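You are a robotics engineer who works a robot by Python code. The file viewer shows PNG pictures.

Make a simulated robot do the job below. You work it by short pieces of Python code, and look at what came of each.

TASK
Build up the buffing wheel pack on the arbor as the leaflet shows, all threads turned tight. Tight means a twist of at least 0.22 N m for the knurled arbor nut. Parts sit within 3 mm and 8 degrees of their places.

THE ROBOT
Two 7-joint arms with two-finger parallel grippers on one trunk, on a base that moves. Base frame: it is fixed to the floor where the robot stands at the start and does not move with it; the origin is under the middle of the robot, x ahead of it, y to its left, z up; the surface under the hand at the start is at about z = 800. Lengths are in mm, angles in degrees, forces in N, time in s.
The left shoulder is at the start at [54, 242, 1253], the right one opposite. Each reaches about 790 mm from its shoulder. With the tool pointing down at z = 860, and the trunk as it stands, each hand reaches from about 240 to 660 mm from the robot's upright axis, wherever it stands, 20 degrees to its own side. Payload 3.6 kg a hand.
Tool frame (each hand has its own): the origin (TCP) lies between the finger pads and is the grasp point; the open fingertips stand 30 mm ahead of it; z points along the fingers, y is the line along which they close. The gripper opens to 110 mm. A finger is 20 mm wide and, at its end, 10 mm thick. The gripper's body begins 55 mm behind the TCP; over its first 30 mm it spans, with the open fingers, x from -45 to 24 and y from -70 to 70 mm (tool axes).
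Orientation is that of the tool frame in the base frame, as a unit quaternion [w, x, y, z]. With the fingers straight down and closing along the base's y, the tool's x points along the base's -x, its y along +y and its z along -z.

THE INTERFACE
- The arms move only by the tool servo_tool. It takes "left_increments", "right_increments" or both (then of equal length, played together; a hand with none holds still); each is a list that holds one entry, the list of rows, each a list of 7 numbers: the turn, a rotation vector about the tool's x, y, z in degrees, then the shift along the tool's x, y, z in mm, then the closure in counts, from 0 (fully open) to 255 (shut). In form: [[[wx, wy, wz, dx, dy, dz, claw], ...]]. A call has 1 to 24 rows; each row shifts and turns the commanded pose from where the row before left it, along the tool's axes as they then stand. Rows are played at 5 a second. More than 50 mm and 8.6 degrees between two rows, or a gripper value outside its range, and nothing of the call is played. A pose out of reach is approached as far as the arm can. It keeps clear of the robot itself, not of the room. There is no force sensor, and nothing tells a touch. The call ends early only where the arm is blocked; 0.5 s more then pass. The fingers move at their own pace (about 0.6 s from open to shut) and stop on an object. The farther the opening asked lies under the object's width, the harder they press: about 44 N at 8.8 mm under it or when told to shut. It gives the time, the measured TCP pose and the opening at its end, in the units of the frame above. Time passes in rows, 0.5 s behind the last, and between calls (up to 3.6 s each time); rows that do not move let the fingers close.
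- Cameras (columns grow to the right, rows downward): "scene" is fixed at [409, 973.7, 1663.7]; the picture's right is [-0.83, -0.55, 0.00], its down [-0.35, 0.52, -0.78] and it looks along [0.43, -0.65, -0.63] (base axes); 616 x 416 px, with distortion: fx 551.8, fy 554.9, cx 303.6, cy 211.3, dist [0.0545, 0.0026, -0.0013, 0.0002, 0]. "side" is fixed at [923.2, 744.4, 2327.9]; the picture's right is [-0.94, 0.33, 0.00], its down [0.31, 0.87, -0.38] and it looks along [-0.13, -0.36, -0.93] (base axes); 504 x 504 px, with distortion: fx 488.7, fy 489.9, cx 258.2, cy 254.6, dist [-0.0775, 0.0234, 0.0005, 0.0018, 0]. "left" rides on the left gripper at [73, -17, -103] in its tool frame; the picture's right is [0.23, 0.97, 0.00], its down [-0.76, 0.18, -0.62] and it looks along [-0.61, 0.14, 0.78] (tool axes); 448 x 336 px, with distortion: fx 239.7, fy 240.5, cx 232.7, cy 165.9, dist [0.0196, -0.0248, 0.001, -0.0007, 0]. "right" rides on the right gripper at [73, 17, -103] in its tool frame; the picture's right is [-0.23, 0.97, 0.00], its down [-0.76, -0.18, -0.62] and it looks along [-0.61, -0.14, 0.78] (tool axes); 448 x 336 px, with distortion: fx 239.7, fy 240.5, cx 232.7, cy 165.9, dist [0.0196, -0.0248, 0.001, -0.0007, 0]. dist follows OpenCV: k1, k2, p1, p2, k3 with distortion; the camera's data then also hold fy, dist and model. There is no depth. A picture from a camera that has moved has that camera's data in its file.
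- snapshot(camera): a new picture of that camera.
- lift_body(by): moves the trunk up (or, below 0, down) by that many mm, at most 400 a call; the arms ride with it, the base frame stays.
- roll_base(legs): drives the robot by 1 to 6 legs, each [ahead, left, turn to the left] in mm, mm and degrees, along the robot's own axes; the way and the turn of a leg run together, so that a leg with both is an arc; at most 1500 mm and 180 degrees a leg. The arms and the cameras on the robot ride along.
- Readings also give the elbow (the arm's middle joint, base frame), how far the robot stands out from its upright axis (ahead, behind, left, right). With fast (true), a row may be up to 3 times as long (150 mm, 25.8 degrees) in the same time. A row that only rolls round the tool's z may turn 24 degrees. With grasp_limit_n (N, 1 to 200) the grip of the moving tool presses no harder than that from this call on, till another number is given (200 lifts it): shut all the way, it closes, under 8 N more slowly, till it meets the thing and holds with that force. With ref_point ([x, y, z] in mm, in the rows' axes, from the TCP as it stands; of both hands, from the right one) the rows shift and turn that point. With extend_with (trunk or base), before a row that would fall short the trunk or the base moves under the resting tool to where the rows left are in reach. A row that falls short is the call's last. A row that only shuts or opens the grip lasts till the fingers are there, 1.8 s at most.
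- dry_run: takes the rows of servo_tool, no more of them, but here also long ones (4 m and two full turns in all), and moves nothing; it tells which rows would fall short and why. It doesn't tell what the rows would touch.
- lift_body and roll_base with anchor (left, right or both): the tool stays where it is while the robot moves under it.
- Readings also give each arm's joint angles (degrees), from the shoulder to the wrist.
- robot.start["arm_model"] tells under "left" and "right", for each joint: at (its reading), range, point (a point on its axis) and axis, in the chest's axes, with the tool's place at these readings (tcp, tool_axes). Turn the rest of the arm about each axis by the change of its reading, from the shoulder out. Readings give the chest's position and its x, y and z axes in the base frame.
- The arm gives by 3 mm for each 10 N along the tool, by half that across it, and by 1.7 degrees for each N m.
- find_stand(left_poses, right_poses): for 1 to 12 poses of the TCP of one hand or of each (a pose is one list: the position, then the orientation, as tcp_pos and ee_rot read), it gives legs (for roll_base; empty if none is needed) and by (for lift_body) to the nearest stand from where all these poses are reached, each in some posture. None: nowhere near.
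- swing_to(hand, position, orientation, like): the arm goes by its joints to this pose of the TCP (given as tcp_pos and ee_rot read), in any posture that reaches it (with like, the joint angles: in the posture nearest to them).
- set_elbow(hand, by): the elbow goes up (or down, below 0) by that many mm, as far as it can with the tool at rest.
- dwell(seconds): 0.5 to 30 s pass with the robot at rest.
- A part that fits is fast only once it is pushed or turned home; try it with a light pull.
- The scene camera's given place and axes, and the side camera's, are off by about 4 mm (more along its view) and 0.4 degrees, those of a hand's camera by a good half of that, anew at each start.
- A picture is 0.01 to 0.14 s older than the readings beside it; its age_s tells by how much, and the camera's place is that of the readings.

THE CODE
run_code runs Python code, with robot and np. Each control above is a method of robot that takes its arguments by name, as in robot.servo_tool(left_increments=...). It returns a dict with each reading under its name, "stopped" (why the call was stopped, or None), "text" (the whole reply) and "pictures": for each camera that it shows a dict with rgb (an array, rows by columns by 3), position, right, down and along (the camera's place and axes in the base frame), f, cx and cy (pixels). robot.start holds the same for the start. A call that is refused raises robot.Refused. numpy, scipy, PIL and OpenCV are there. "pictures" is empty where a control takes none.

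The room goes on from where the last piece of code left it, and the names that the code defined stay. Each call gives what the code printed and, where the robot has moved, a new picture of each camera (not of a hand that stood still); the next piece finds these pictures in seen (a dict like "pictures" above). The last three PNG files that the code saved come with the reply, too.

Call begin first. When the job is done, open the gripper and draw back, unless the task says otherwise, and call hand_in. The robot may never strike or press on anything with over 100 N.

Request:
begin()

```text
The code runs in /workdir/runs/start0.
clock: 0.0
left_tcp_pos: [377.3, 164.9, 1260.6]
left_ee_rot: [0.0, 0.0, 1.0, 0.001]
left_width: 110.0
left_joint angles: [132.8, 41.1, -97.3, 111.4, 162.5, -118.5, 110.3]
left_elbow: [257.2, 425.4, 1406.0]
right_tcp_pos: [404.3, -161.9, 1233.9]
right_ee_rot: [0.001, -0.001, 1.0, 0.0]
right_width: 109.9
right_joint angles: [121.4, 40.0, -90.0, 108.7, -108.3, 123.2, -152.1]
right_elbow: [285.5, -420.3, 1366.4]
trunk travel left (down, up): [-368.0, 395.0]
robot x, y, heading: [3.2, -0.9, 0.1]
stands out: [460.0, 270.0, 490.0, 481.0]
chest position: [33.9, -0.0, 1254.1]
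chest axes: [[0.9956, 0.0, -0.0939], [0.0, 1.0, 0.0], [0.0939, 0.0, 0.9956]]
at 0 s; pictures: scene, right, left, side
```

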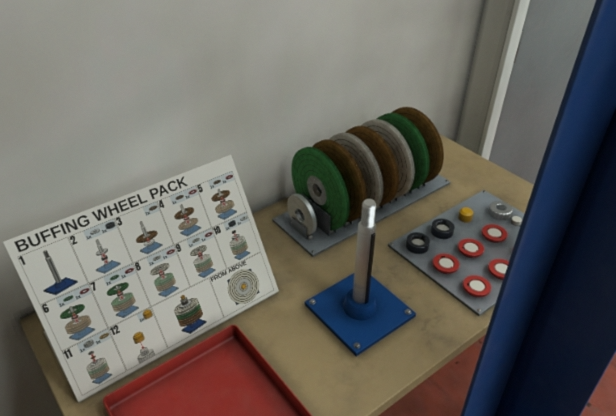

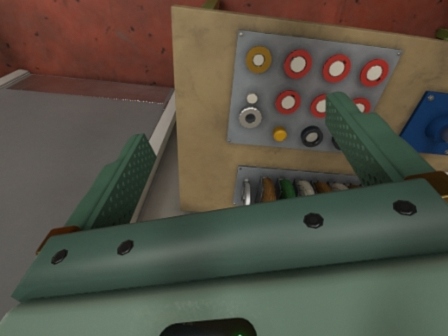

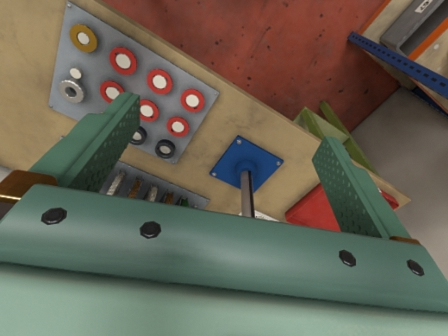

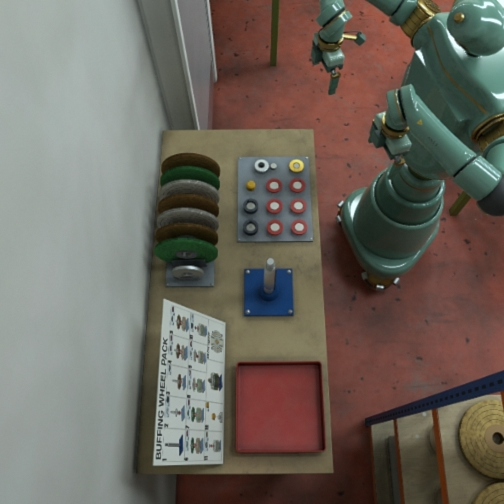

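```python
import numpy as np, cv2, os
from PIL import Image
print(os.getcwd())
s=robot.start
for k,v in s.items():
    if k!='pictures': print(k, v)
for k,p in s['pictures'].items():
    print(k,{a:b for a,b in p.items() if a!='rgb'})
def up(img,box,sc,name):
    im=Image.fromarray(img).crop(box); im=im.resize((int(im.width*sc),int(im.height*sc)),Image.LANCZOS); im.save(name)
up(s['pictures']['scene']['rgb'],(0,140,300,416),4,'a.png')
up(s['pictures']['scene']['rgb'],(260,90,540,370),4,'b.png')
up(s['pictures']['side']['rgb'],(130,120,340,480),3.5,'c.png')
```

```text
/workdir/runs/start0
stopped None
text clock: 0.0
left_tcp_pos: [377.3, 164.9, 1260.6]
left_ee_rot: [0.0, 0.0, 1.0, 0.001]
left_width: 110.0
left_joint angles: [132.8, 41.1, -97.3, 111.4, 162.5, -118.5, 110.3]
left_elbow: [257.2, 425.4, 1406.0]
right_tcp_pos: [404.3, -161.9, 1233.9]
right_ee_rot: [0.001, -0.001, 1.0, 0.0]
right_width: 109.9
right_joint angles: [121.4, 40.0, -90.0, 108.7, -108.3, 123.2, -152.1]
right_elbow: [285.5, -420.3, 1366.4]
trunk travel left (down, up): [-368.0, 395.0]
robot x, y, heading: [3.2, -0.9, 0.1]
stands out: [460.0, 270.0, 490.0, 481.0]
chest position: [33.9, -0.0, 1254.1]
chest axes: [[0.9956, 0.0, -0.0939], [0.0, 1.0, 0.0], [0.0939, 0.0, 0.9956]]
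clock 0.0
left_tcp_pos [377.3, 164.9, 1260.6]
left_ee_rot [0.0, 0.0, 1.0, 0.001]
left_width 110.0
left_joint angles [132.8, 41.1, -97.3, 111.4, 162.5, -118.5, 110.3]
left_elbow [257.2, 425.4, 1406.0]
right_tcp_pos [404.3, -161.9, 1233.9]
right_ee_rot [0.001, -0.001, 1.0, 0.0]
right_width 109.9
right_joint angles [121.4, 40.0, -90.0, 108.7, -108.3, 123.2, -152.1]
right_elbow [285.5, -420.3, 1366.4]
trunk travel left (down, up) [-368.0, 395.0]
robot x, y, heading [3.2, -0.9, 0.1]
stands out [460.0, 270.0, 490.0, 481.0]
chest position [33.9, -0.0, 1254.1]
chest axes [[0.9956, 0.0, -0.0939], [0.0, 1.0, 0.0], [0.0939, 0.0, 0.9956]]
arm_model {'left': {'at': [132.82, 41.14, -97.32, 111.42, 162.52, -118.46, 110.33], 'range': [[-66.0, 170.0], [-23.0, 147.0], [-147.0, 147.0], [2.0, 144.0], [-164.0, 164.0], [-164.0, 164.0], [-172.0, 172.0]], 'point': [[19.4, 173.7, 0.2], [19.4, 241.7, 0.2], [71.1, 303.3, 48.2], [208.1, 425.2, 170.2], [259.0, 348.9, 200.7], [322.6, 165.6, 227.9], [327.8, 165.6, 173.2]], 'axis': [[0.0, -1.0, 0.0], [-0.6801, 0.0, 0.7332], [-0.5521, -0.6579, -0.5121], [0.6131, 0.0959, -0.7842], [-0.3244, 0.9356, -0.1392], [-0.856, 0.3004, 0.4208], [-0.0947, 0.0007, 0.9955]], 'slides': [False, False, False, False, False, False, False], 'tcp': [340.6, 165.5, 38.8], 'tool_axes': [[-0.9955, -0.0011, -0.0947], [-0.001, 1.0, -0.0008], [0.0947, -0.0007, -0.9955]]}, 'right': {'at': [121.39, 40.03, -90.0, 108.66, -108.28, 123.17, -152.15], 'range': [[-66.0, 170.0], [-23.0, 147.0], [-147.0, 147.0], [2.0, 144.0], [-164.0, 164.0], [-164.0, 164.0], [-172.0, 172.0]], 'point': [[19.4, -173.7, 0.2], [19.4, -241.7, 0.2], [80.5, -301.9, 37.6], [239.3, -420.1, 134.5], [291.1, -344.9, 166.2], [352.0, -162.5, 203.4], [357.1, -162.5, 148.7]], 'axis': [[0.0, -1.0, 0.0], [0.5213, 0.0, -0.8534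], [0.6534, -0.6432, 0.3992], [-0.5214, 0.0, 0.8533], [0.311, 0.9312, 0.1901], [-0.3562, 0.7655, -0.5359], [0.0936, 0.0, -0.9956]], 'slides': [False, False, False, False, False, False, False], 'tcp': [369.8, -162.5, 14.3], 'tool_axes': [[-0.9956, -0.0004, -0.0936], [-0.0004, 1.0, -0.0001], [0.0936, 0.0, -0.9956]]}}
scene {'position': array([ 409. ,  973.7, 1663.7]), 'right': array([-0.8326, -0.5539,  0.    ]), 'down': array([-0.3491,  0.5247, -0.7765]), 'along': array([ 0.4301, -0.6464, -0.6302]), 'f': 551.8, 'cx': 303.6, 'cy': 211.3, 'fy': 554.9, 'dist': array([ 0.0545,  0.0026, -0.0013,  0.0002,  0.    ]), 'model': 'radial', 'age_s': 0.088}
right {'position': array([ 331.2, -146.2, 1336.7]), 'right': array([ 2.269e-01,  9.739e-01, -4.000e-04]), 'down': array([ 0.7622, -0.1773,  0.6226]), 'along': array([ 0.6063, -0.1416, -0.7825]), 'f': 239.7, 'cx': 232.7, 'cy': 165.9, 'fy': 240.5, 'dist': array([ 0.0196, -0.0248,  0.001 , -0.0007,  0.    ]), 'model': 'radial', 'age_s': 0.027}
left {'position': array([ 303.3,  147.4, 1365.6]), 'right': array([-0.2294,  0.9733, -0.0013]), 'down': array([0.76  , 0.1799, 0.6245]), 'along': array([ 0.6081,  0.1423, -0.781 ]), 'f': 239.7, 'cx': 232.7, 'cy': 165.9, 'fy': 240.5, 'dist': array([ 0.0196, -0.0248,  0.001 , -0.0007,  0.    ]), 'model': 'radial', 'age_s': 0.03}
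side {'position': array([ 923.2,  744.4, 2327.9]), 'right': array([-0.9424,  0.3344,  0.    ]), 'down': array([ 0.3094,  0.872 , -0.3794]), 'along': array([-0.1269, -0.3575, -0.9252]), 'f': 488.7, 'cx': 258.2, 'cy': 254.6, 'fy': 489.9, 'dist': array([-0.0775,  0.0234,  0.0005,  0.0018,  0.    ]), 'model': 'radial', 'age_s': 0.054}
at 0 s; pictures: a.png, b.png, c.png
```

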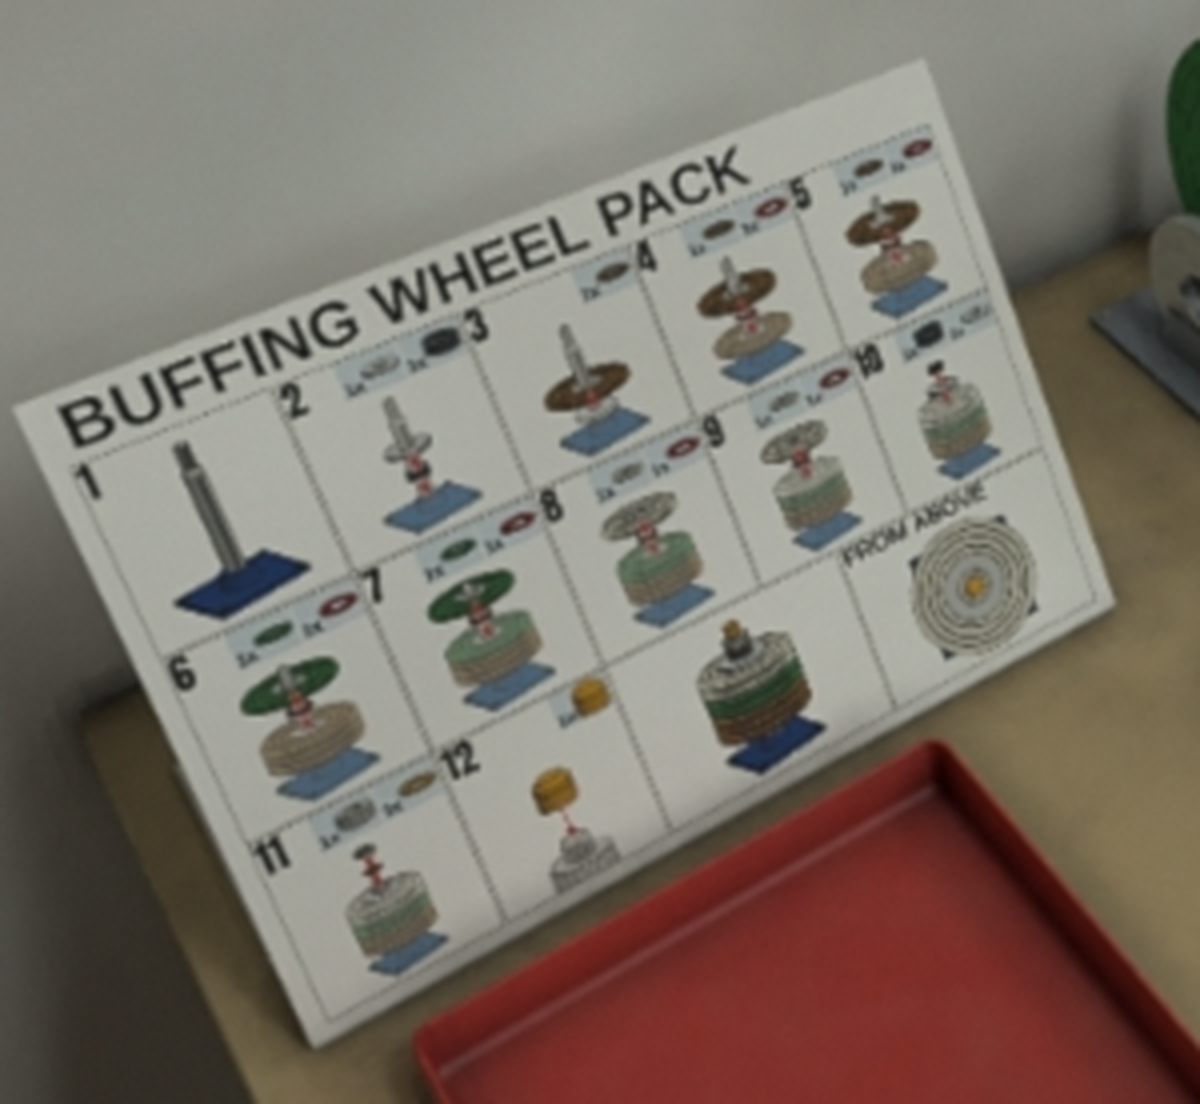

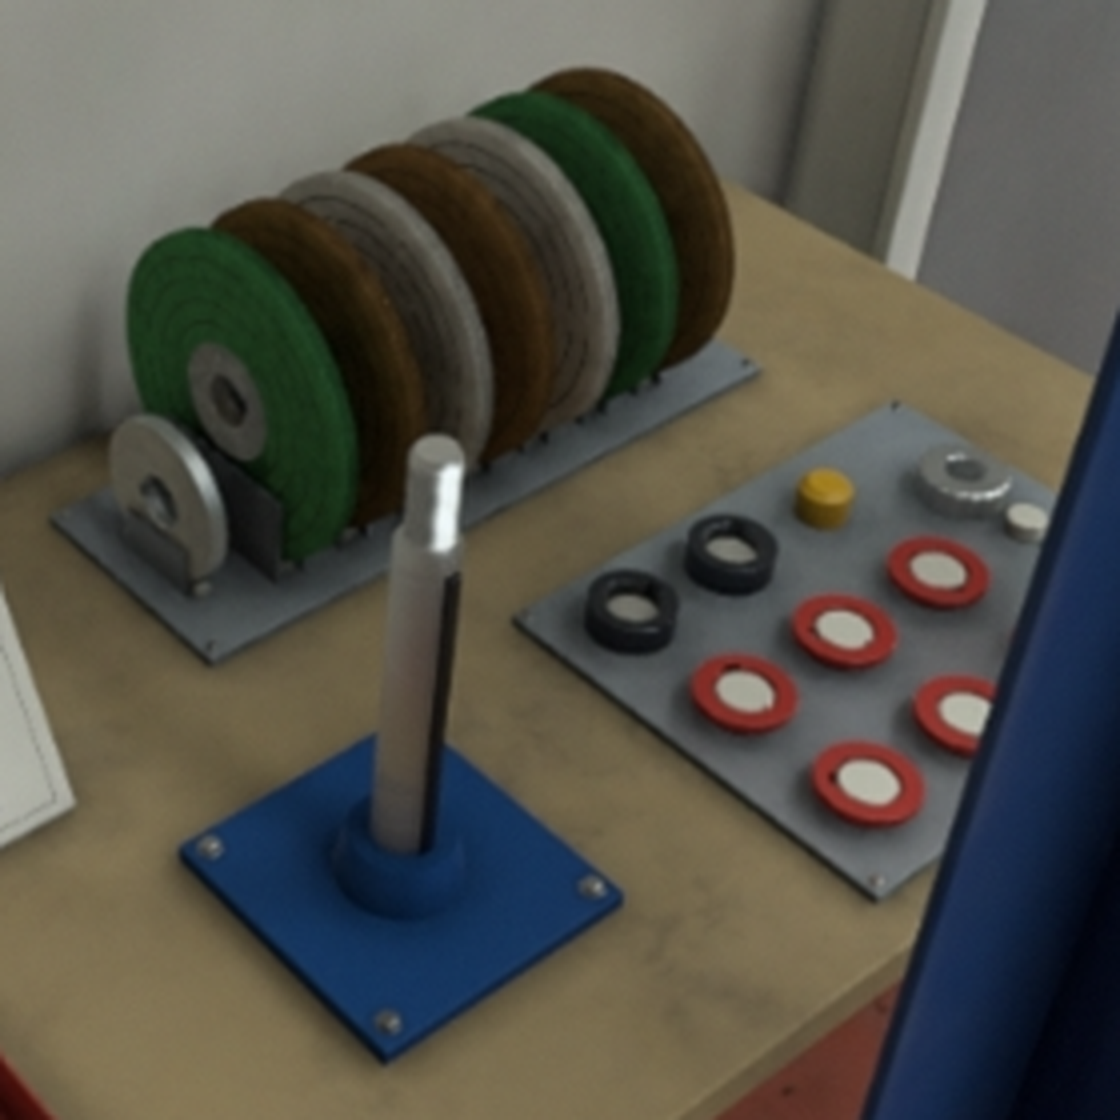

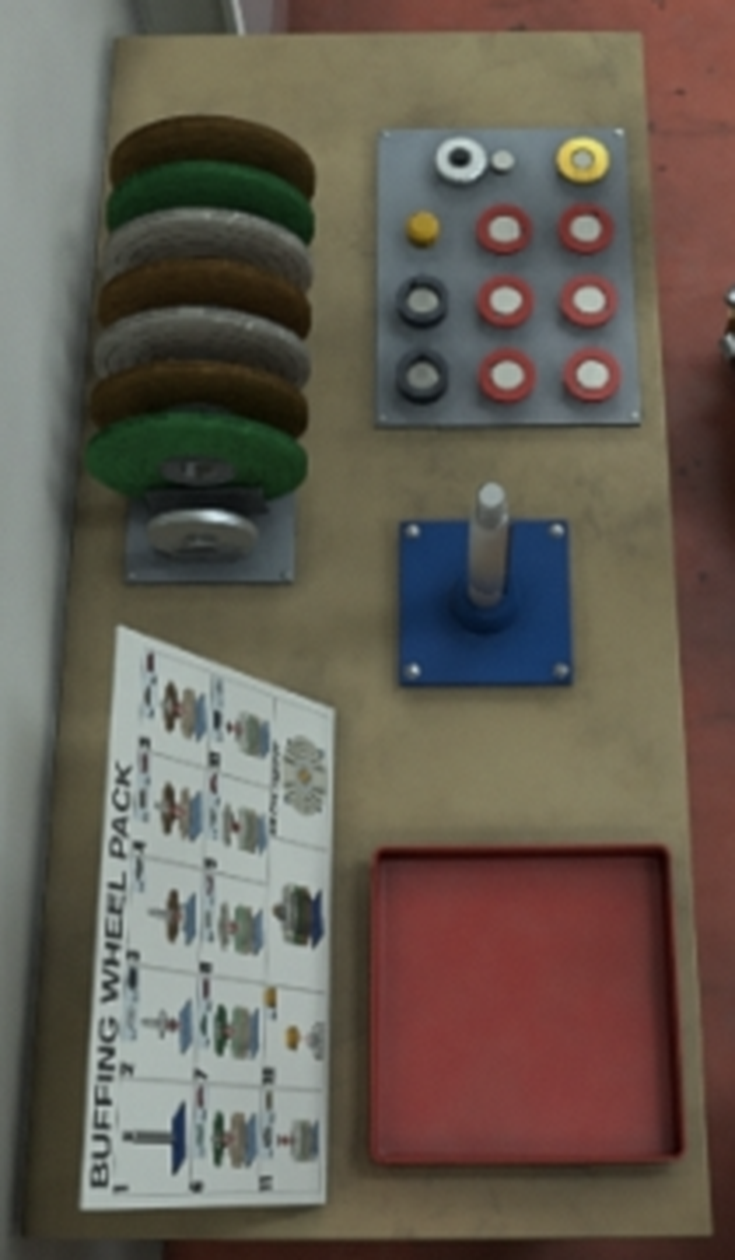

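```python
from scipy.spatial.transform import Rotation as Rot
def Kd(p): return np.array([[p['f'],0,p['cx']],[0,p.get('fy',p['f']),p['cy']],[0,0,1.]]), np.array(p.get('dist',np.zeros(5)),float)
def camR(p):
    M=np.array([p['right'],p['down'],p['along']],float).T
    u,_,vt=np.linalg.svd(M); return u@vt
def ray(p,uv):
    K,d=Kd(p); x=cv2.undistortPoints(np.array(uv,float).reshape(-1,1,2),K,d).reshape(-1,2)
    v=np.c_[x,np.ones(len(x))]@camR(p).T; v/=np.linalg.norm(v,axis=1)[:,None]
    return v[0] if np.ndim(uv)==1 else v
def onz(p,uv,z):
    v=ray(p,uv); o=np.array(p['position'],float)
    t=(z-o[2])/v[...,2]; return o+v*np.asarray(t)[...,None]
def proj(p,X):
    K,d=Kd(p); X=np.array(X,float); Y=(X.reshape(-1,3)-p['position'])@camR(p)
    uv,_=cv2.projectPoints(Y,np.zeros(3),np.zeros(3),K,d); uv=uv.reshape(-1,2)
    return uv[0] if X.ndim==1 else uv
def tri(*obs):
    A=np.zeros((3,3));b=np.zeros(3)
    for p,uv in obs:
        v=ray(p,uv);P=np.eye(3)-np.outer(v,v);A+=P;b+=P@p['position']
    X=np.linalg.solve(A,b)
    return X,[np.round(proj(p,X)-uv,1) for p,uv in obs]
np.set_printoptions(precision=1,suppress=True,linewidth=160)
P0=s['pictures']; sc=P0['scene']; sd=P0['side']
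def a(u,v): return (u/4-.375,140+v/4-.375)
def b(u,v): return (260+u/4-.375,90+v/4-.375)
def c(u,v): return (130+u/3.5-.36,120+v/3.5-.36)
pts={'arbor top':(b(437,452),c(490,494)),
'blue bolt1':(b(208,847),c(412,670)),'blue bolt2':(b(388,1020),c(561,670)),'blue bolt3':(b(592,886),c(557,530)),
'cap':(b(826,486),c(422,226)),'nut':(b(963,467),c(460,157)),'peg':(b(1025,517),c(502,160)),
'blk1':(b(631,606),c(422,375)),'blk2':(b(732,550),c(422,299)),'red1':(b(745,691),c(507,374)),'red2':(b(868,784),c(591,373)),'red3':(b(843,629),c(505,300)),'red5':(b(938,571),c(504,229)),
'leafTL':(a(14,408),c(81,1208)),'leafTR':(a(924,59),c(119,626)),'leafBR':(a(1114,605),c(335,709)),'leafBL':(a(316,1048),c(326,1203)),
'rack c':(b(212,660),c(294,581)),'rack d':(b(52,518),c(125,583)),'green hub':(b(228,398),c(195,468)),'flange':(b(157,500),c(200,540))}
for k,(u,v) in pts.items(): print(k,*tri((sc,u),(sd,v)))
for k,uv in {'t1':c(115,35),'t2':c(641,33),'t3':c(712,1232),'t4':c(24,1236)}.items(): print(k,onz(sd,uv,800))
```

```text
arbor top [ 728.7  289.4 1076.9] [array([ 0.4, -0.1]), array([-0.1,  0.2])]
blue bolt1 [814.4 332.5 813.9] [array([ 0.7, -0.3]), array([-0.2,  0.4])]
blue bolt2 [685.7 377.7 816.3] [array([ 0.2, -0.1]), array([-0. ,  0.1])]
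blue bolt3 [641.  249.7 815.8] [array([ 0.4, -0.1]), array([-0.1,  0.2])]
cap [655.  -95.7 830.8] [array([ 0., -0.]), array([-0.,  0.])]
nut [ 592.8 -158.3  831.5] [array([ 0.5, -0.2]), array([-0.2,  0.3])]
peg [ 550.2 -147.9  819.3] [array([ 0.4, -0.1]), array([-0.1,  0.2])]
blk1 [708.8  58.2 824. ] [array([ 0.2, -0.1]), array([-0.1,  0.1])]
blk2 [681.2 -21.7 821.6] [array([ 0.2, -0.1]), array([-0.1,  0.1])]
red1 [630.   83.6 821.1] [array([ 0.2, -0.1]), array([-0.1,  0.1])]
red2 [551.6 108.5 817.1] [array([ 0.4, -0.1]), array([-0.1,  0.2])]
red3 [603.8   6.7 820.9] [array([ 0.3, -0.1]), array([-0.1,  0.2])]
red5 [576.5 -69.8 821.1] [array([ 0.2, -0. ]), array([-0.1,  0.1])]
leafTL [1173.1  686.8 1064.4] [array([ 0.6, -0.2]), array([-0. ,  0.4])]
leafTR [1034.2  292.  1065.5] [array([ 0.3, -0.1]), array([-0.1,  0.2])]
leafBR [892.  341.8 806.7] [array([ 0.6, -0.2]), array([-0.1,  0.4])]
leafBL [1030.   737.   805.8] [array([ 0.2, -0.1]), array([-0. ,  0.1])]
rack c [889.9 212.9 809.4] [array([ 0.4, -0.1]), array([-0.1,  0.3])]
rack d [1040.3  160.   805.8] [array([ 0.1, -0. ]), array([-0. ,  0.1])]
green hub [943.7 115.5 908.5] [array([ 0.2, -0.1]), array([-0.1,  0.1])]
flange [960.2 163.7 859. ] [array([ 0.3, -0.1]), array([-0.1,  0.2])]
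t1 [ 886.  -452.2  800. ]
t2 [ 346.4 -261.6  800. ]
t3 [736.4 865.1 800. ]
t4 [1276.1  679.5  800. ]
at 0 s; pictures: none, as the robot has not moved
```

```python
th=np.radians(-19.3)
U=np.array([np.cos(th),np.sin(th),0]);V=np.array([-np.sin(th),np.cos(th),0]);Z=np.array([0,0,1.])
TF=np.c_[U,V,Z]
def T(u,v,z): return TF@np.array([u,v,z],float)
def toT(X): return np.asarray(X,float)@TF
for k,(u,v) in pts.items(): print(k,toT(tri((sc,u),(sd,v))[0]))
print('post foot',toT(onz(sd,(367,423),0)))
for z in (0,100,500,1000,1500): print(z,toT(onz(sd,(500,378),z)),toT(onz(sd,(372,424),z)))
print('robot base',[toT(onz(sd,uv,100)) for uv in [(338,218),(378,288),(400,280),(345,200)]])
L=P0['left']
print(tri((sd,(367,423)),(L,(352,37))))
print(toT(onz(L,(352,37),0)))
up(sd['rgb'],(280,0,504,504),2.4,'a.png')
up(L['rgb'],(0,0,448,336),2.7,'b.png')
up(P0['right']['rgb'],(210,20,420,220),5,'c.png')
```

```text
arbor top [ 592.1  513.9 1076.9]
blue bolt1 [658.7 583.  813.9]
blue bolt2 [522.3 583.1 816.3]
blue bolt3 [522.5 447.5 815.8]
cap [649.8 126.2 830.8]
nut [611.8  46.5 831.5]
peg [568.1  42.2 819.3]
blk1 [649.7 289.2 824. ]
blk2 [650.1 204.7 821.6]
red1 [566.9 287.1 821.1]
red2 [484.8 284.7 817.1]
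red3 [567.6 205.9 820.9]
red5 [567.1 124.7 821.1]
leafTL [ 880.2 1035.9 1064.4]
leafTR [ 879.6  617.5 1065.5]
leafBR [728.9 617.4 806.7]
leafBL [ 728.6 1036.   805.8]
rack c [769.5 495.  809.4]
rack d [928.9 494.8 805.8]
green hub [852.5 420.9 908.5]
flange [852.1 471.9 859. ]
post foot [129.5 882.6   0. ]
0 [-524.4  690.1    0. ] [106.9 887.3   0. ]
100 [-475.   703.7  100. ] [129.2 892.5 100. ]
500 [-277.5  758.3  500. ] [218.3 913.1 500. ]
1000 [ -30.5  826.5 1000. ] [ 329.6  939.  1000. ]
1500 [ 216.4  894.7 1500. ] [ 440.9  964.9 1500. ]
robot base [array([ 214.3, -105.2,  100. ]), array([ 46. , 269.8, 100. ]), array([-65.5, 229.8, 100. ]), array([ 170.9, -208.9,  100. ])]
(array([412. , 791.9,   3.9]), [array([0.7, 0.2]), array([-0.6,  0.4])])
[123.6 886.4   0. ]
at 0 s; pictures: a.png, b.png, c.png
```

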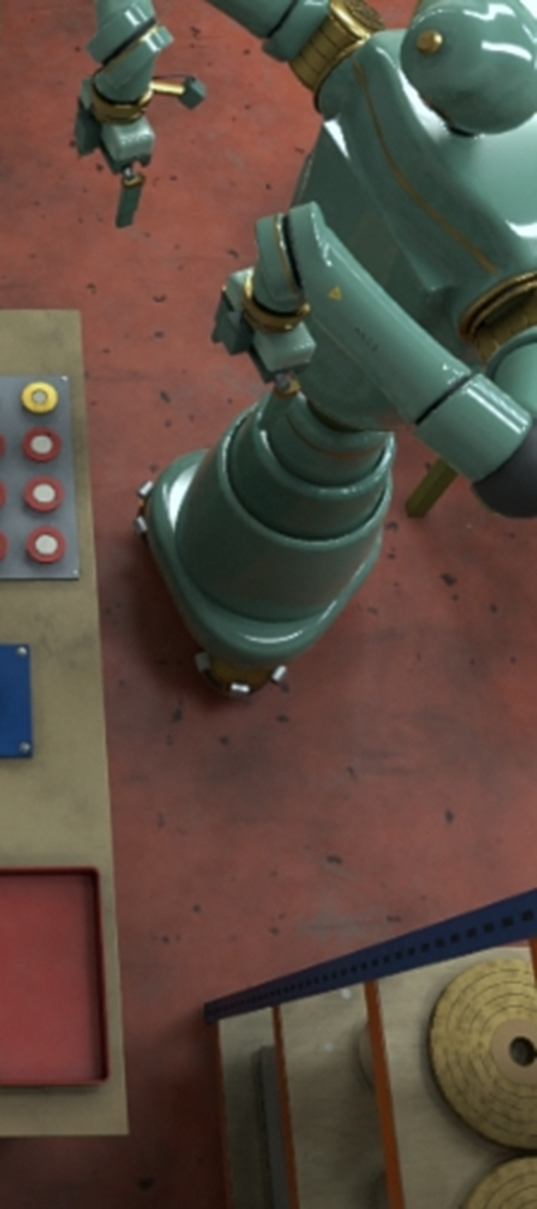

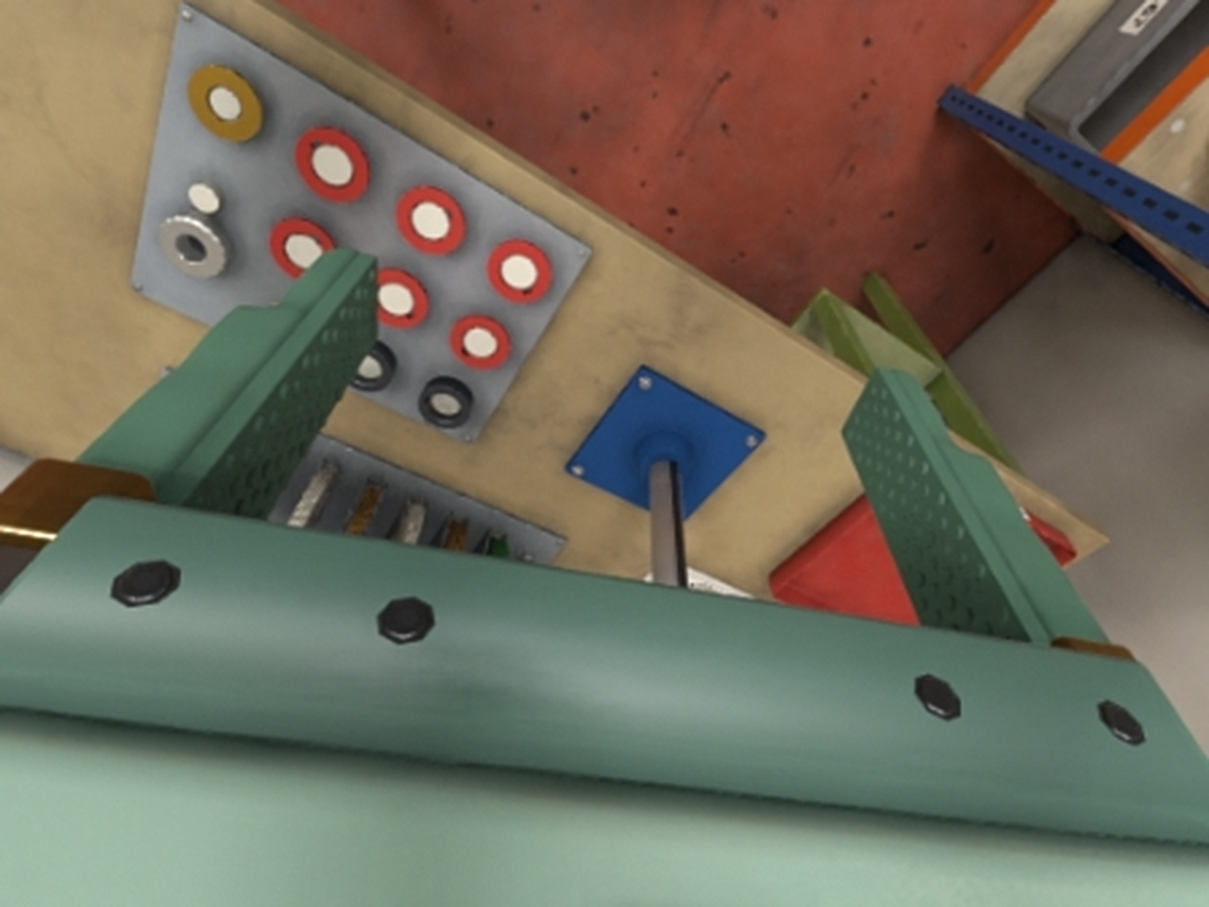

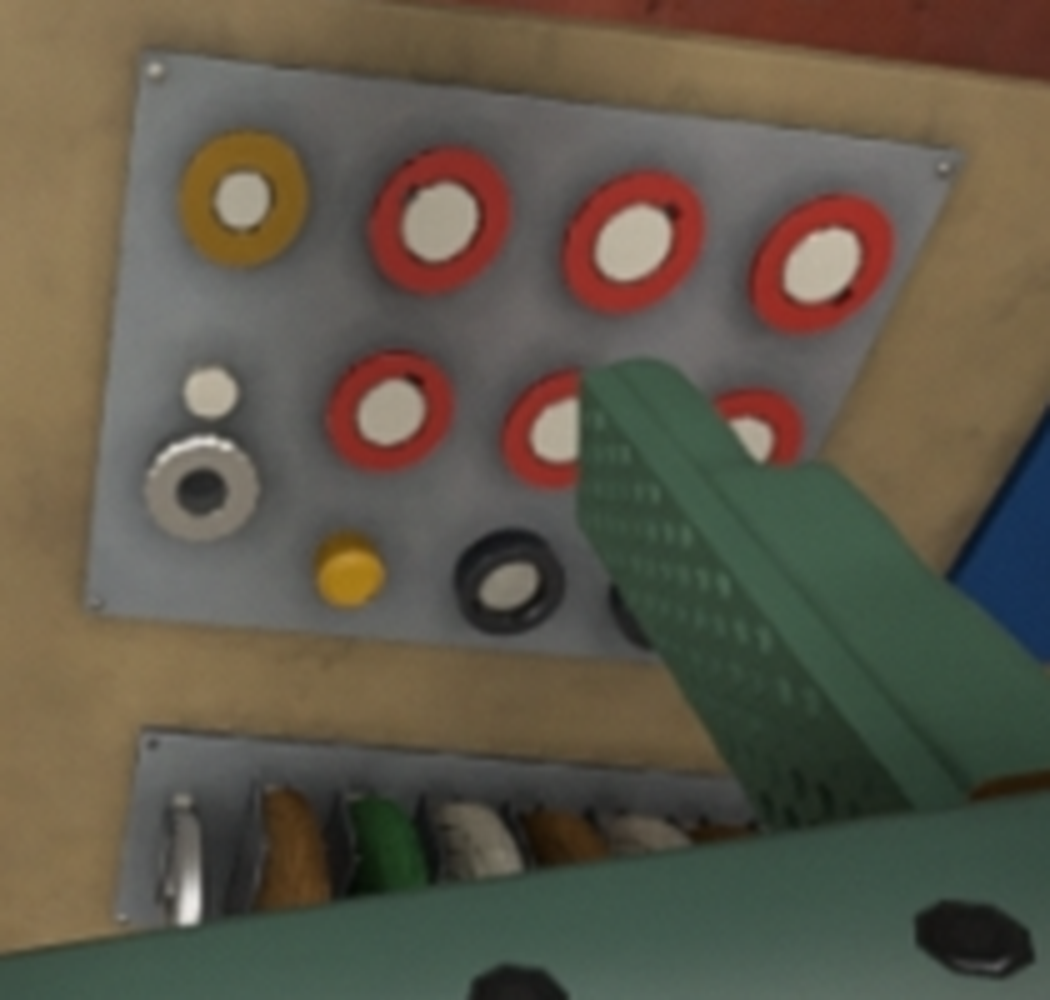

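```python
ST={'r':s}
def q2R(q): return Rot.from_quat([q[1],q[2],q[3],q[0]]).as_matrix()
def R2q(R):
    q=Rot.from_matrix(R).as_quat(); return [float(q[3]),float(q[0]),float(q[1]),float(q[2])]
def pose(h,r=None):
    r=r or ST['r']; return np.array(r[h+'_tcp_pos'],float),q2R(r[h+'_ee_rot'])
def upd(r):
    if 'left_tcp_pos' in r or 'right_tcp_pos' in r:
        d=dict(ST['r']); d.update(r); ST['r']=d
    return r
def show(h=None):
    r=ST['r']
    for hh in ([h] if h else ['left','right']):
        p,R=pose(hh)
        print(hh,'T',toT(p),'x',np.round(toT(R[:,0]),3).tolist(),'z',np.round(toT(R[:,2]),3).tolist(),'w',r[hh+'_width'],'J',r[hh+'_joint angles'],'elb',toT(r[hh+'_elbow']))
    b_=r['robot x, y, heading']; print('base',toT([b_[0],b_[1],0])[:2],b_[2],'chest',toT(r['chest position']),'t',r['clock'],'stopped',r.get('stopped'))
r=upd(robot.roll_base(legs=[[0,0,-19.4],[70,300,0]]))
print(r['text']); show()
```

```text
clock: 3.2
left_tcp_pos: [574.0, 282.7, 1261.4]
left_ee_rot: [0.0, 0.169, 0.986, 0.001]
left_width: 110.0
left_joint angles: [132.8, 41.1, -97.3, 111.5, 162.6, -118.4, 110.3]
left_elbow: [551.2, 569.2, 1405.9]
right_tcp_pos: [490.7, -34.2, 1232.7]
right_ee_rot: [0.001, 0.169, 0.986, 0.0]
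right_width: 109.9
right_joint angles: [121.4, 40.0, -90.0, 108.6, -108.3, 123.2, -152.2]
right_elbow: [290.8, -234.1, 1364.2]
trunk travel left (down, up): [-368.0, 395.0]
robot x, y, heading: [168.2, 255.3, -19.6]
stands out: [459.0, 325.0, 488.0, 482.0]
chest position: [196.4, 242.0, 1253.8]
chest axes: [[0.9383, -0.3329, -0.0935], [0.3344, 0.9424, 0.0013], [0.0876, -0.0325, 0.9956]]
left T [ 448.3  456.5 1261.4] x [-1.0, 0.003, 0.0] z [-0.0, 0.002, -1.0] w 110.0 J [132.8, 41.1, -97.3, 111.5, 162.6, -118.4, 110.3] elb [ 332.1  719.4 1405.9]
right T [ 474.4  129.9 1232.7] x [-1.0, 0.003, -0.002] z [0.002, 0.0, -1.0] w 109.9 J [121.4, 40.0, -90.0, 108.6, -108.3, 123.2, -152.2] elb [ 351.8 -124.8 1364.2]
base [ 74.4 296.5] -19.6 chest [ 105.4  293.3 1253.8] t 3.2 stopped None
at 3 s; pictures: scene, right, left, side
```

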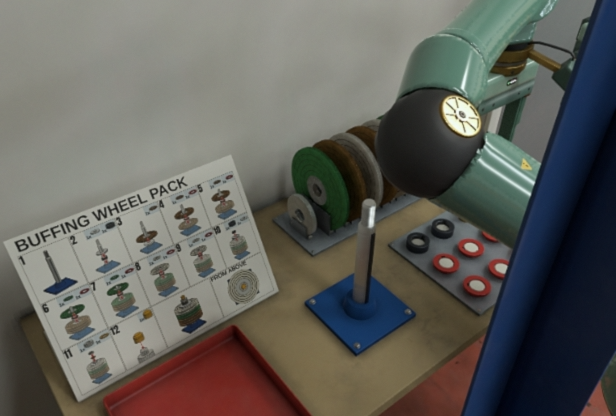

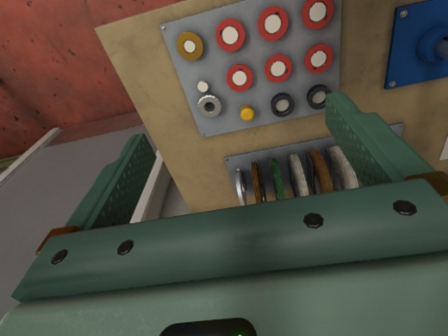

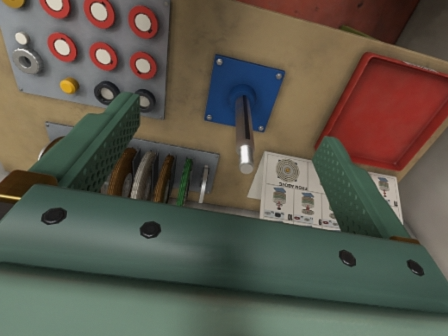

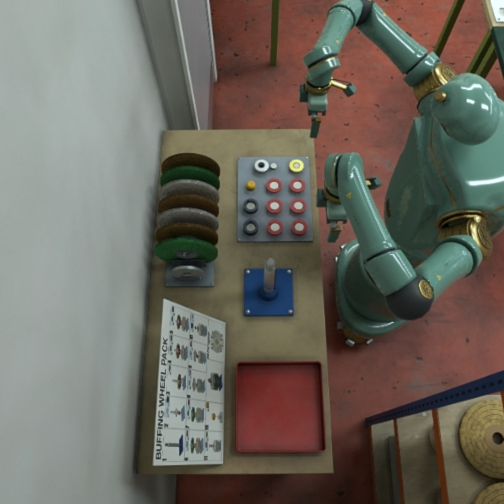

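```python
import pickle
from scipy.spatial.transform import Slerp
def tp(h,r=None):
    p,R=pose(h,r); return toT(p),TF.T@R
def camT(p):
    q=dict(p)
    for k in ('position','right','down','along'): q[k]=toT(p[k])
    return q
def unit(v): v=np.array(v,float); return v/np.linalg.norm(v)
def Rzx(z,x):
    z=unit(z); x=np.array(x,float); x=unit(x-z*(x@z)); return np.c_[x,np.cross(z,x),z]
def rv(axis,deg): return Rot.from_rotvec(unit(axis)*np.radians(deg)).as_matrix()
RD=Rzx([0,0,-1],[-1,0,0])
CL={'left':0,'right':0}
def w2c(w): return float(np.clip(255*(1-w/110.),0,255))
def mkrows(p0,R0,wps,claw,v=40,w=8):
    rows=[]
    for wp in wps:
        p1,R1=np.array(wp[0],float),wp[1]
        if R1 is None: R1=R0
        cl=wp[2] if len(wp)>2 and wp[2] is not None else claw
        vv=wp[3] if len(wp)>3 else v
        rot=Rot.from_matrix(R0.T@R1).as_rotvec(); ang=np.degrees(np.linalg.norm(rot))
        n=max(1,int(np.ceil(np.linalg.norm(p1-p0)/vv-1e-6)),int(np.ceil(ang/w-1e-6)))
        dR=Rot.from_rotvec(rot/n).as_matrix(); R=R0
        for i in range(n):
            d=R.T@((p1-p0)/n); rows.append([*map(float,np.degrees(rot/n)),*map(float,d),float(cl)]); R=R@dR
        p0,R0,claw=p1,R1,cl
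    return rows
def play(h,rows,**kw):
    for i in range(0,len(rows),24):
        r=upd(robot.servo_tool(**{h+'_increments':[rows[i:i+24]]},**kw))
        CL[h]=rows[i:i+24][-1][6]
        if r.get('stopped'): print('STOPPED',r['stopped']); break
    return r
def go(h,wps,v=40,w=8,**kw):
    p0,R0=tp(h); return play(h,mkrows(p0,R0,wps,CL[h],v,w),**kw)
def dry(h,wps):
    p0,R0=tp(h); rows=mkrows(p0,R0,wps,CL[h],400,60)
    r=robot.dry_run(**{h+'_increments':[rows]}); print(r['text']); return r
def err(h,p,R):
    p0,R0=tp(h); return np.array(p)-p0,np.degrees(Rot.from_matrix(R@R0.T).as_rotvec())
PICS={}
def snap(cam,name=None):
    r=robot.snapshot(camera=cam); upd(r); p=camT(r['pictures'][cam])
    if cam in('left','right'): p['tool']=tp(cam); p['w']=ST['r'][cam+'_width']
    p['cam']=cam
    if name: PICS[name]=p
    return p
CAMOFF={'left':np.array([73,-17,-103.]),'right':np.array([73,17,-103.])}
def tilt(al,yaw=0): return rv(Z,yaw)@rv([0,1,0],-al)@RD
R=tilt(42,0); Q=np.array([804,760,935.]); dr=np.array([.866,0,-.5])
p=Q-230*dr-R@CAMOFF['left']; print(p,R)
dry('left',[((520,700,1250),tilt(20)),(p+[-60,0,80],R),(p,R),(p+[0,150,0],R)])
```

```text
[ 728.   777.  1022.3] [[-0.7  0.   0.7]
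 [ 0.   1.   0. ]
 [-0.7  0.  -0.7]]
left hand would fall short: row 4 (row 4: the arm is stretched; short by 33.0 mm and 0.0 degrees; the last pose is in reach with the trunk moved by -100.0 mm; with extend_with the robot looks for a place from which the rows are in reach)
at 3 s; pictures: scene, side
```

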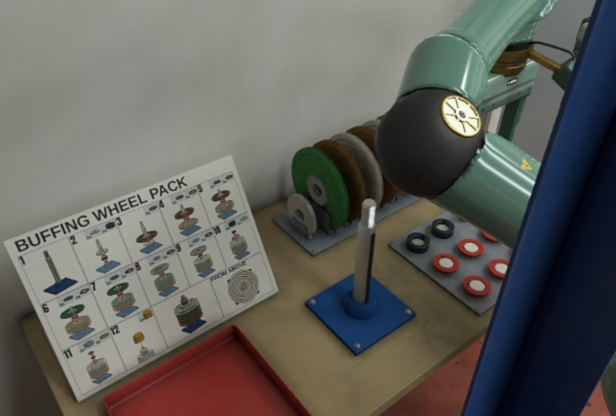

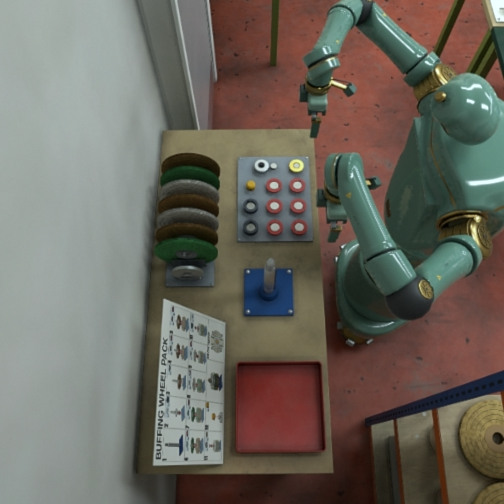

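```python
go('left',[((520,700,1250),tilt(20)),(p+[-60,0,80],R)])
show('left'); print(err('left',p+[-60,0,80],R))
def rect_leaf(pic,sc=3):
    TL=np.array([880.2,1036,1064.5]);TR=np.array([879.6,617.5,1065.3]);BL=np.array([728.6,1036,806])
    W,H=int(420*sc),int(300*sc)
    gx,gy=np.meshgrid(np.linspace(0,1,W),np.linspace(0,1,H))
    X=TL+gx[...,None]*(TR-TL)+gy[...,None]*(BL-TL)
    uv=proj(pic,X.reshape(-1,3)).reshape(H,W,2).astype(np.float32)
    return cv2.remap(pic['rgb'],uv[...,0],uv[...,1],cv2.INTER_CUBIC)
pc=snap('left','leaf0'); Image.fromarray(rect_leaf(pc)).save('a.png')
```

```text
left T [ 667.8  779.4 1100.8] x [-0.742, 0.002, -0.67] z [0.67, -0.003, -0.742] w 110.0 J [92.4, 71.4, -88.0, 85.3, 91.6, -56.7, 34.0] elb [ 253.5  822.8 1247.1]
base [ 74.2 296.1] -19.6 chest [ 105.4  294.7 1255.7] t 6.4 stopped None
(array([ 0.2, -2.4,  1.5]), array([0. , 0.1, 0.2]))
at 6 s; pictures: scene, left, side, a.png
```

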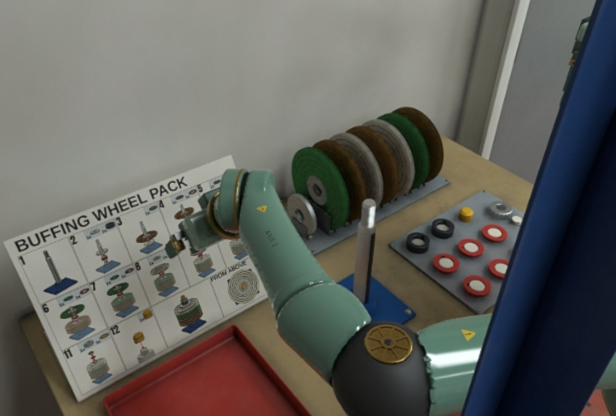

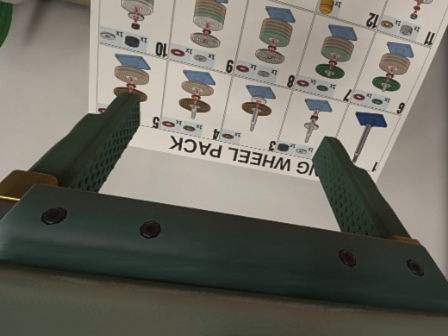

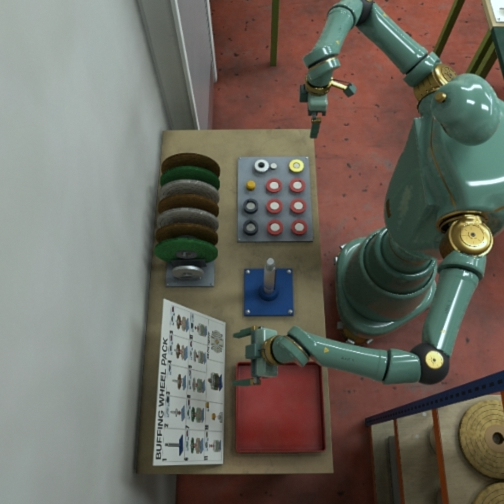

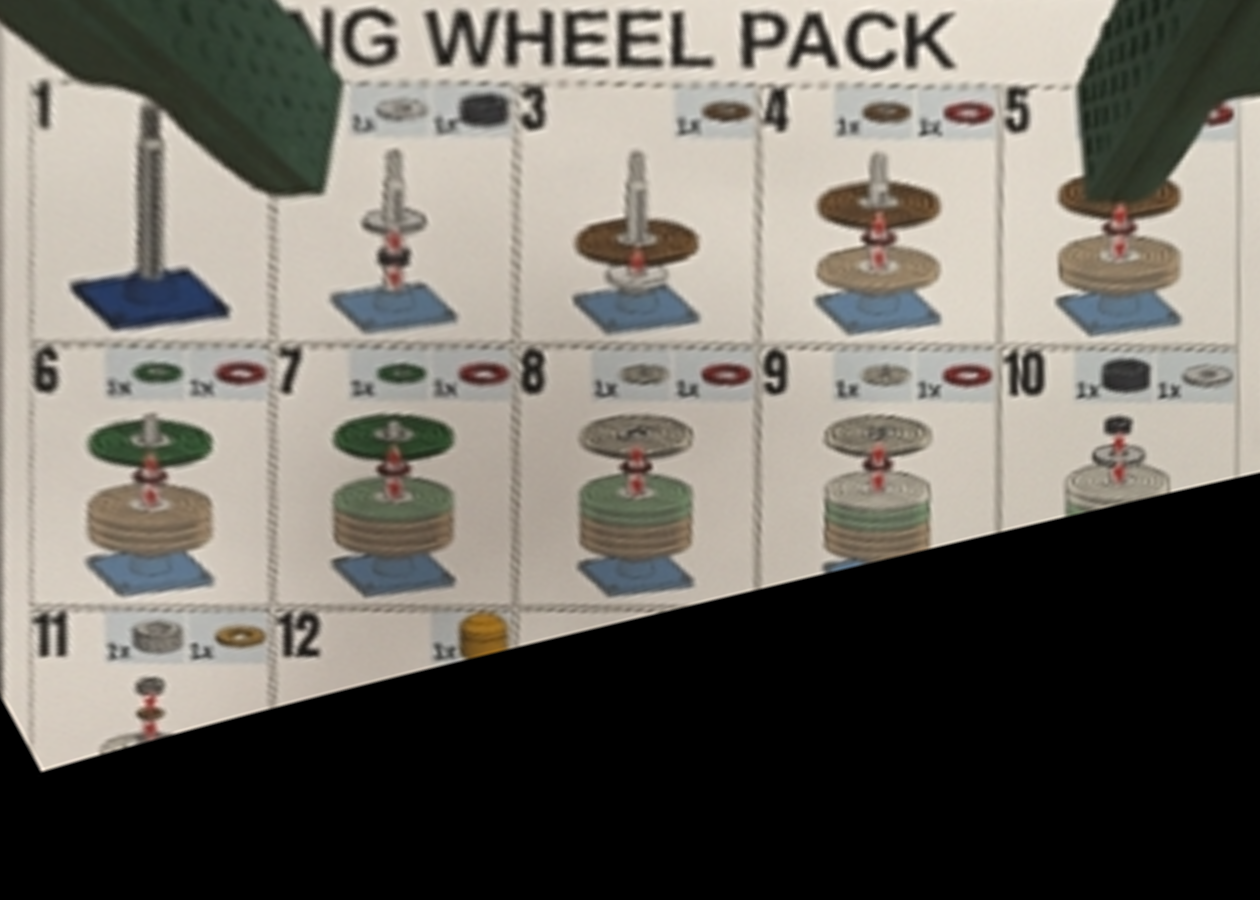

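```python
go('left',[((760,790,1075),tilt(35))],v=30); show('left')
pc=snap('left','leaf1'); Image.fromarray(rect_leaf(pc,3.5)).save('a.png')
go('left',[((720,770,980),tilt(35))],v=30); show('left')
pc=snap('left','leaf2'); Image.fromarray(rect_leaf(pc,3.5)).save('b.png')
```

```text
left T [ 760.6  788.8 1073.3] x [-0.818, -0.001, -0.575] z [0.575, -0.003, -0.818] w 110.0 J [91.0, 44.9, -85.4, 39.5, 107.8, -62.9, 10.5] elb [ 369.4  735.1 1240.2]
base [ 74.3 296.1] -19.6 chest [ 105.   294.4 1255.9] t 8.2 stopped None
left T [723.3 769.6 983.2] x [-0.82, -0.001, -0.572] z [0.572, 0.003, -0.82] w 110.0 J [83.6, 53.4, -92.6, 58.9, 97.4, -48.2, 21.6] elb [ 332.8  771.3 1207.1]
base [ 74.3 296.1] -19.6 chest [ 105.2  294.  1254.1] t 9.6 stopped None
at 10 s; pictures: scene, left, side, a.png, b.png
```

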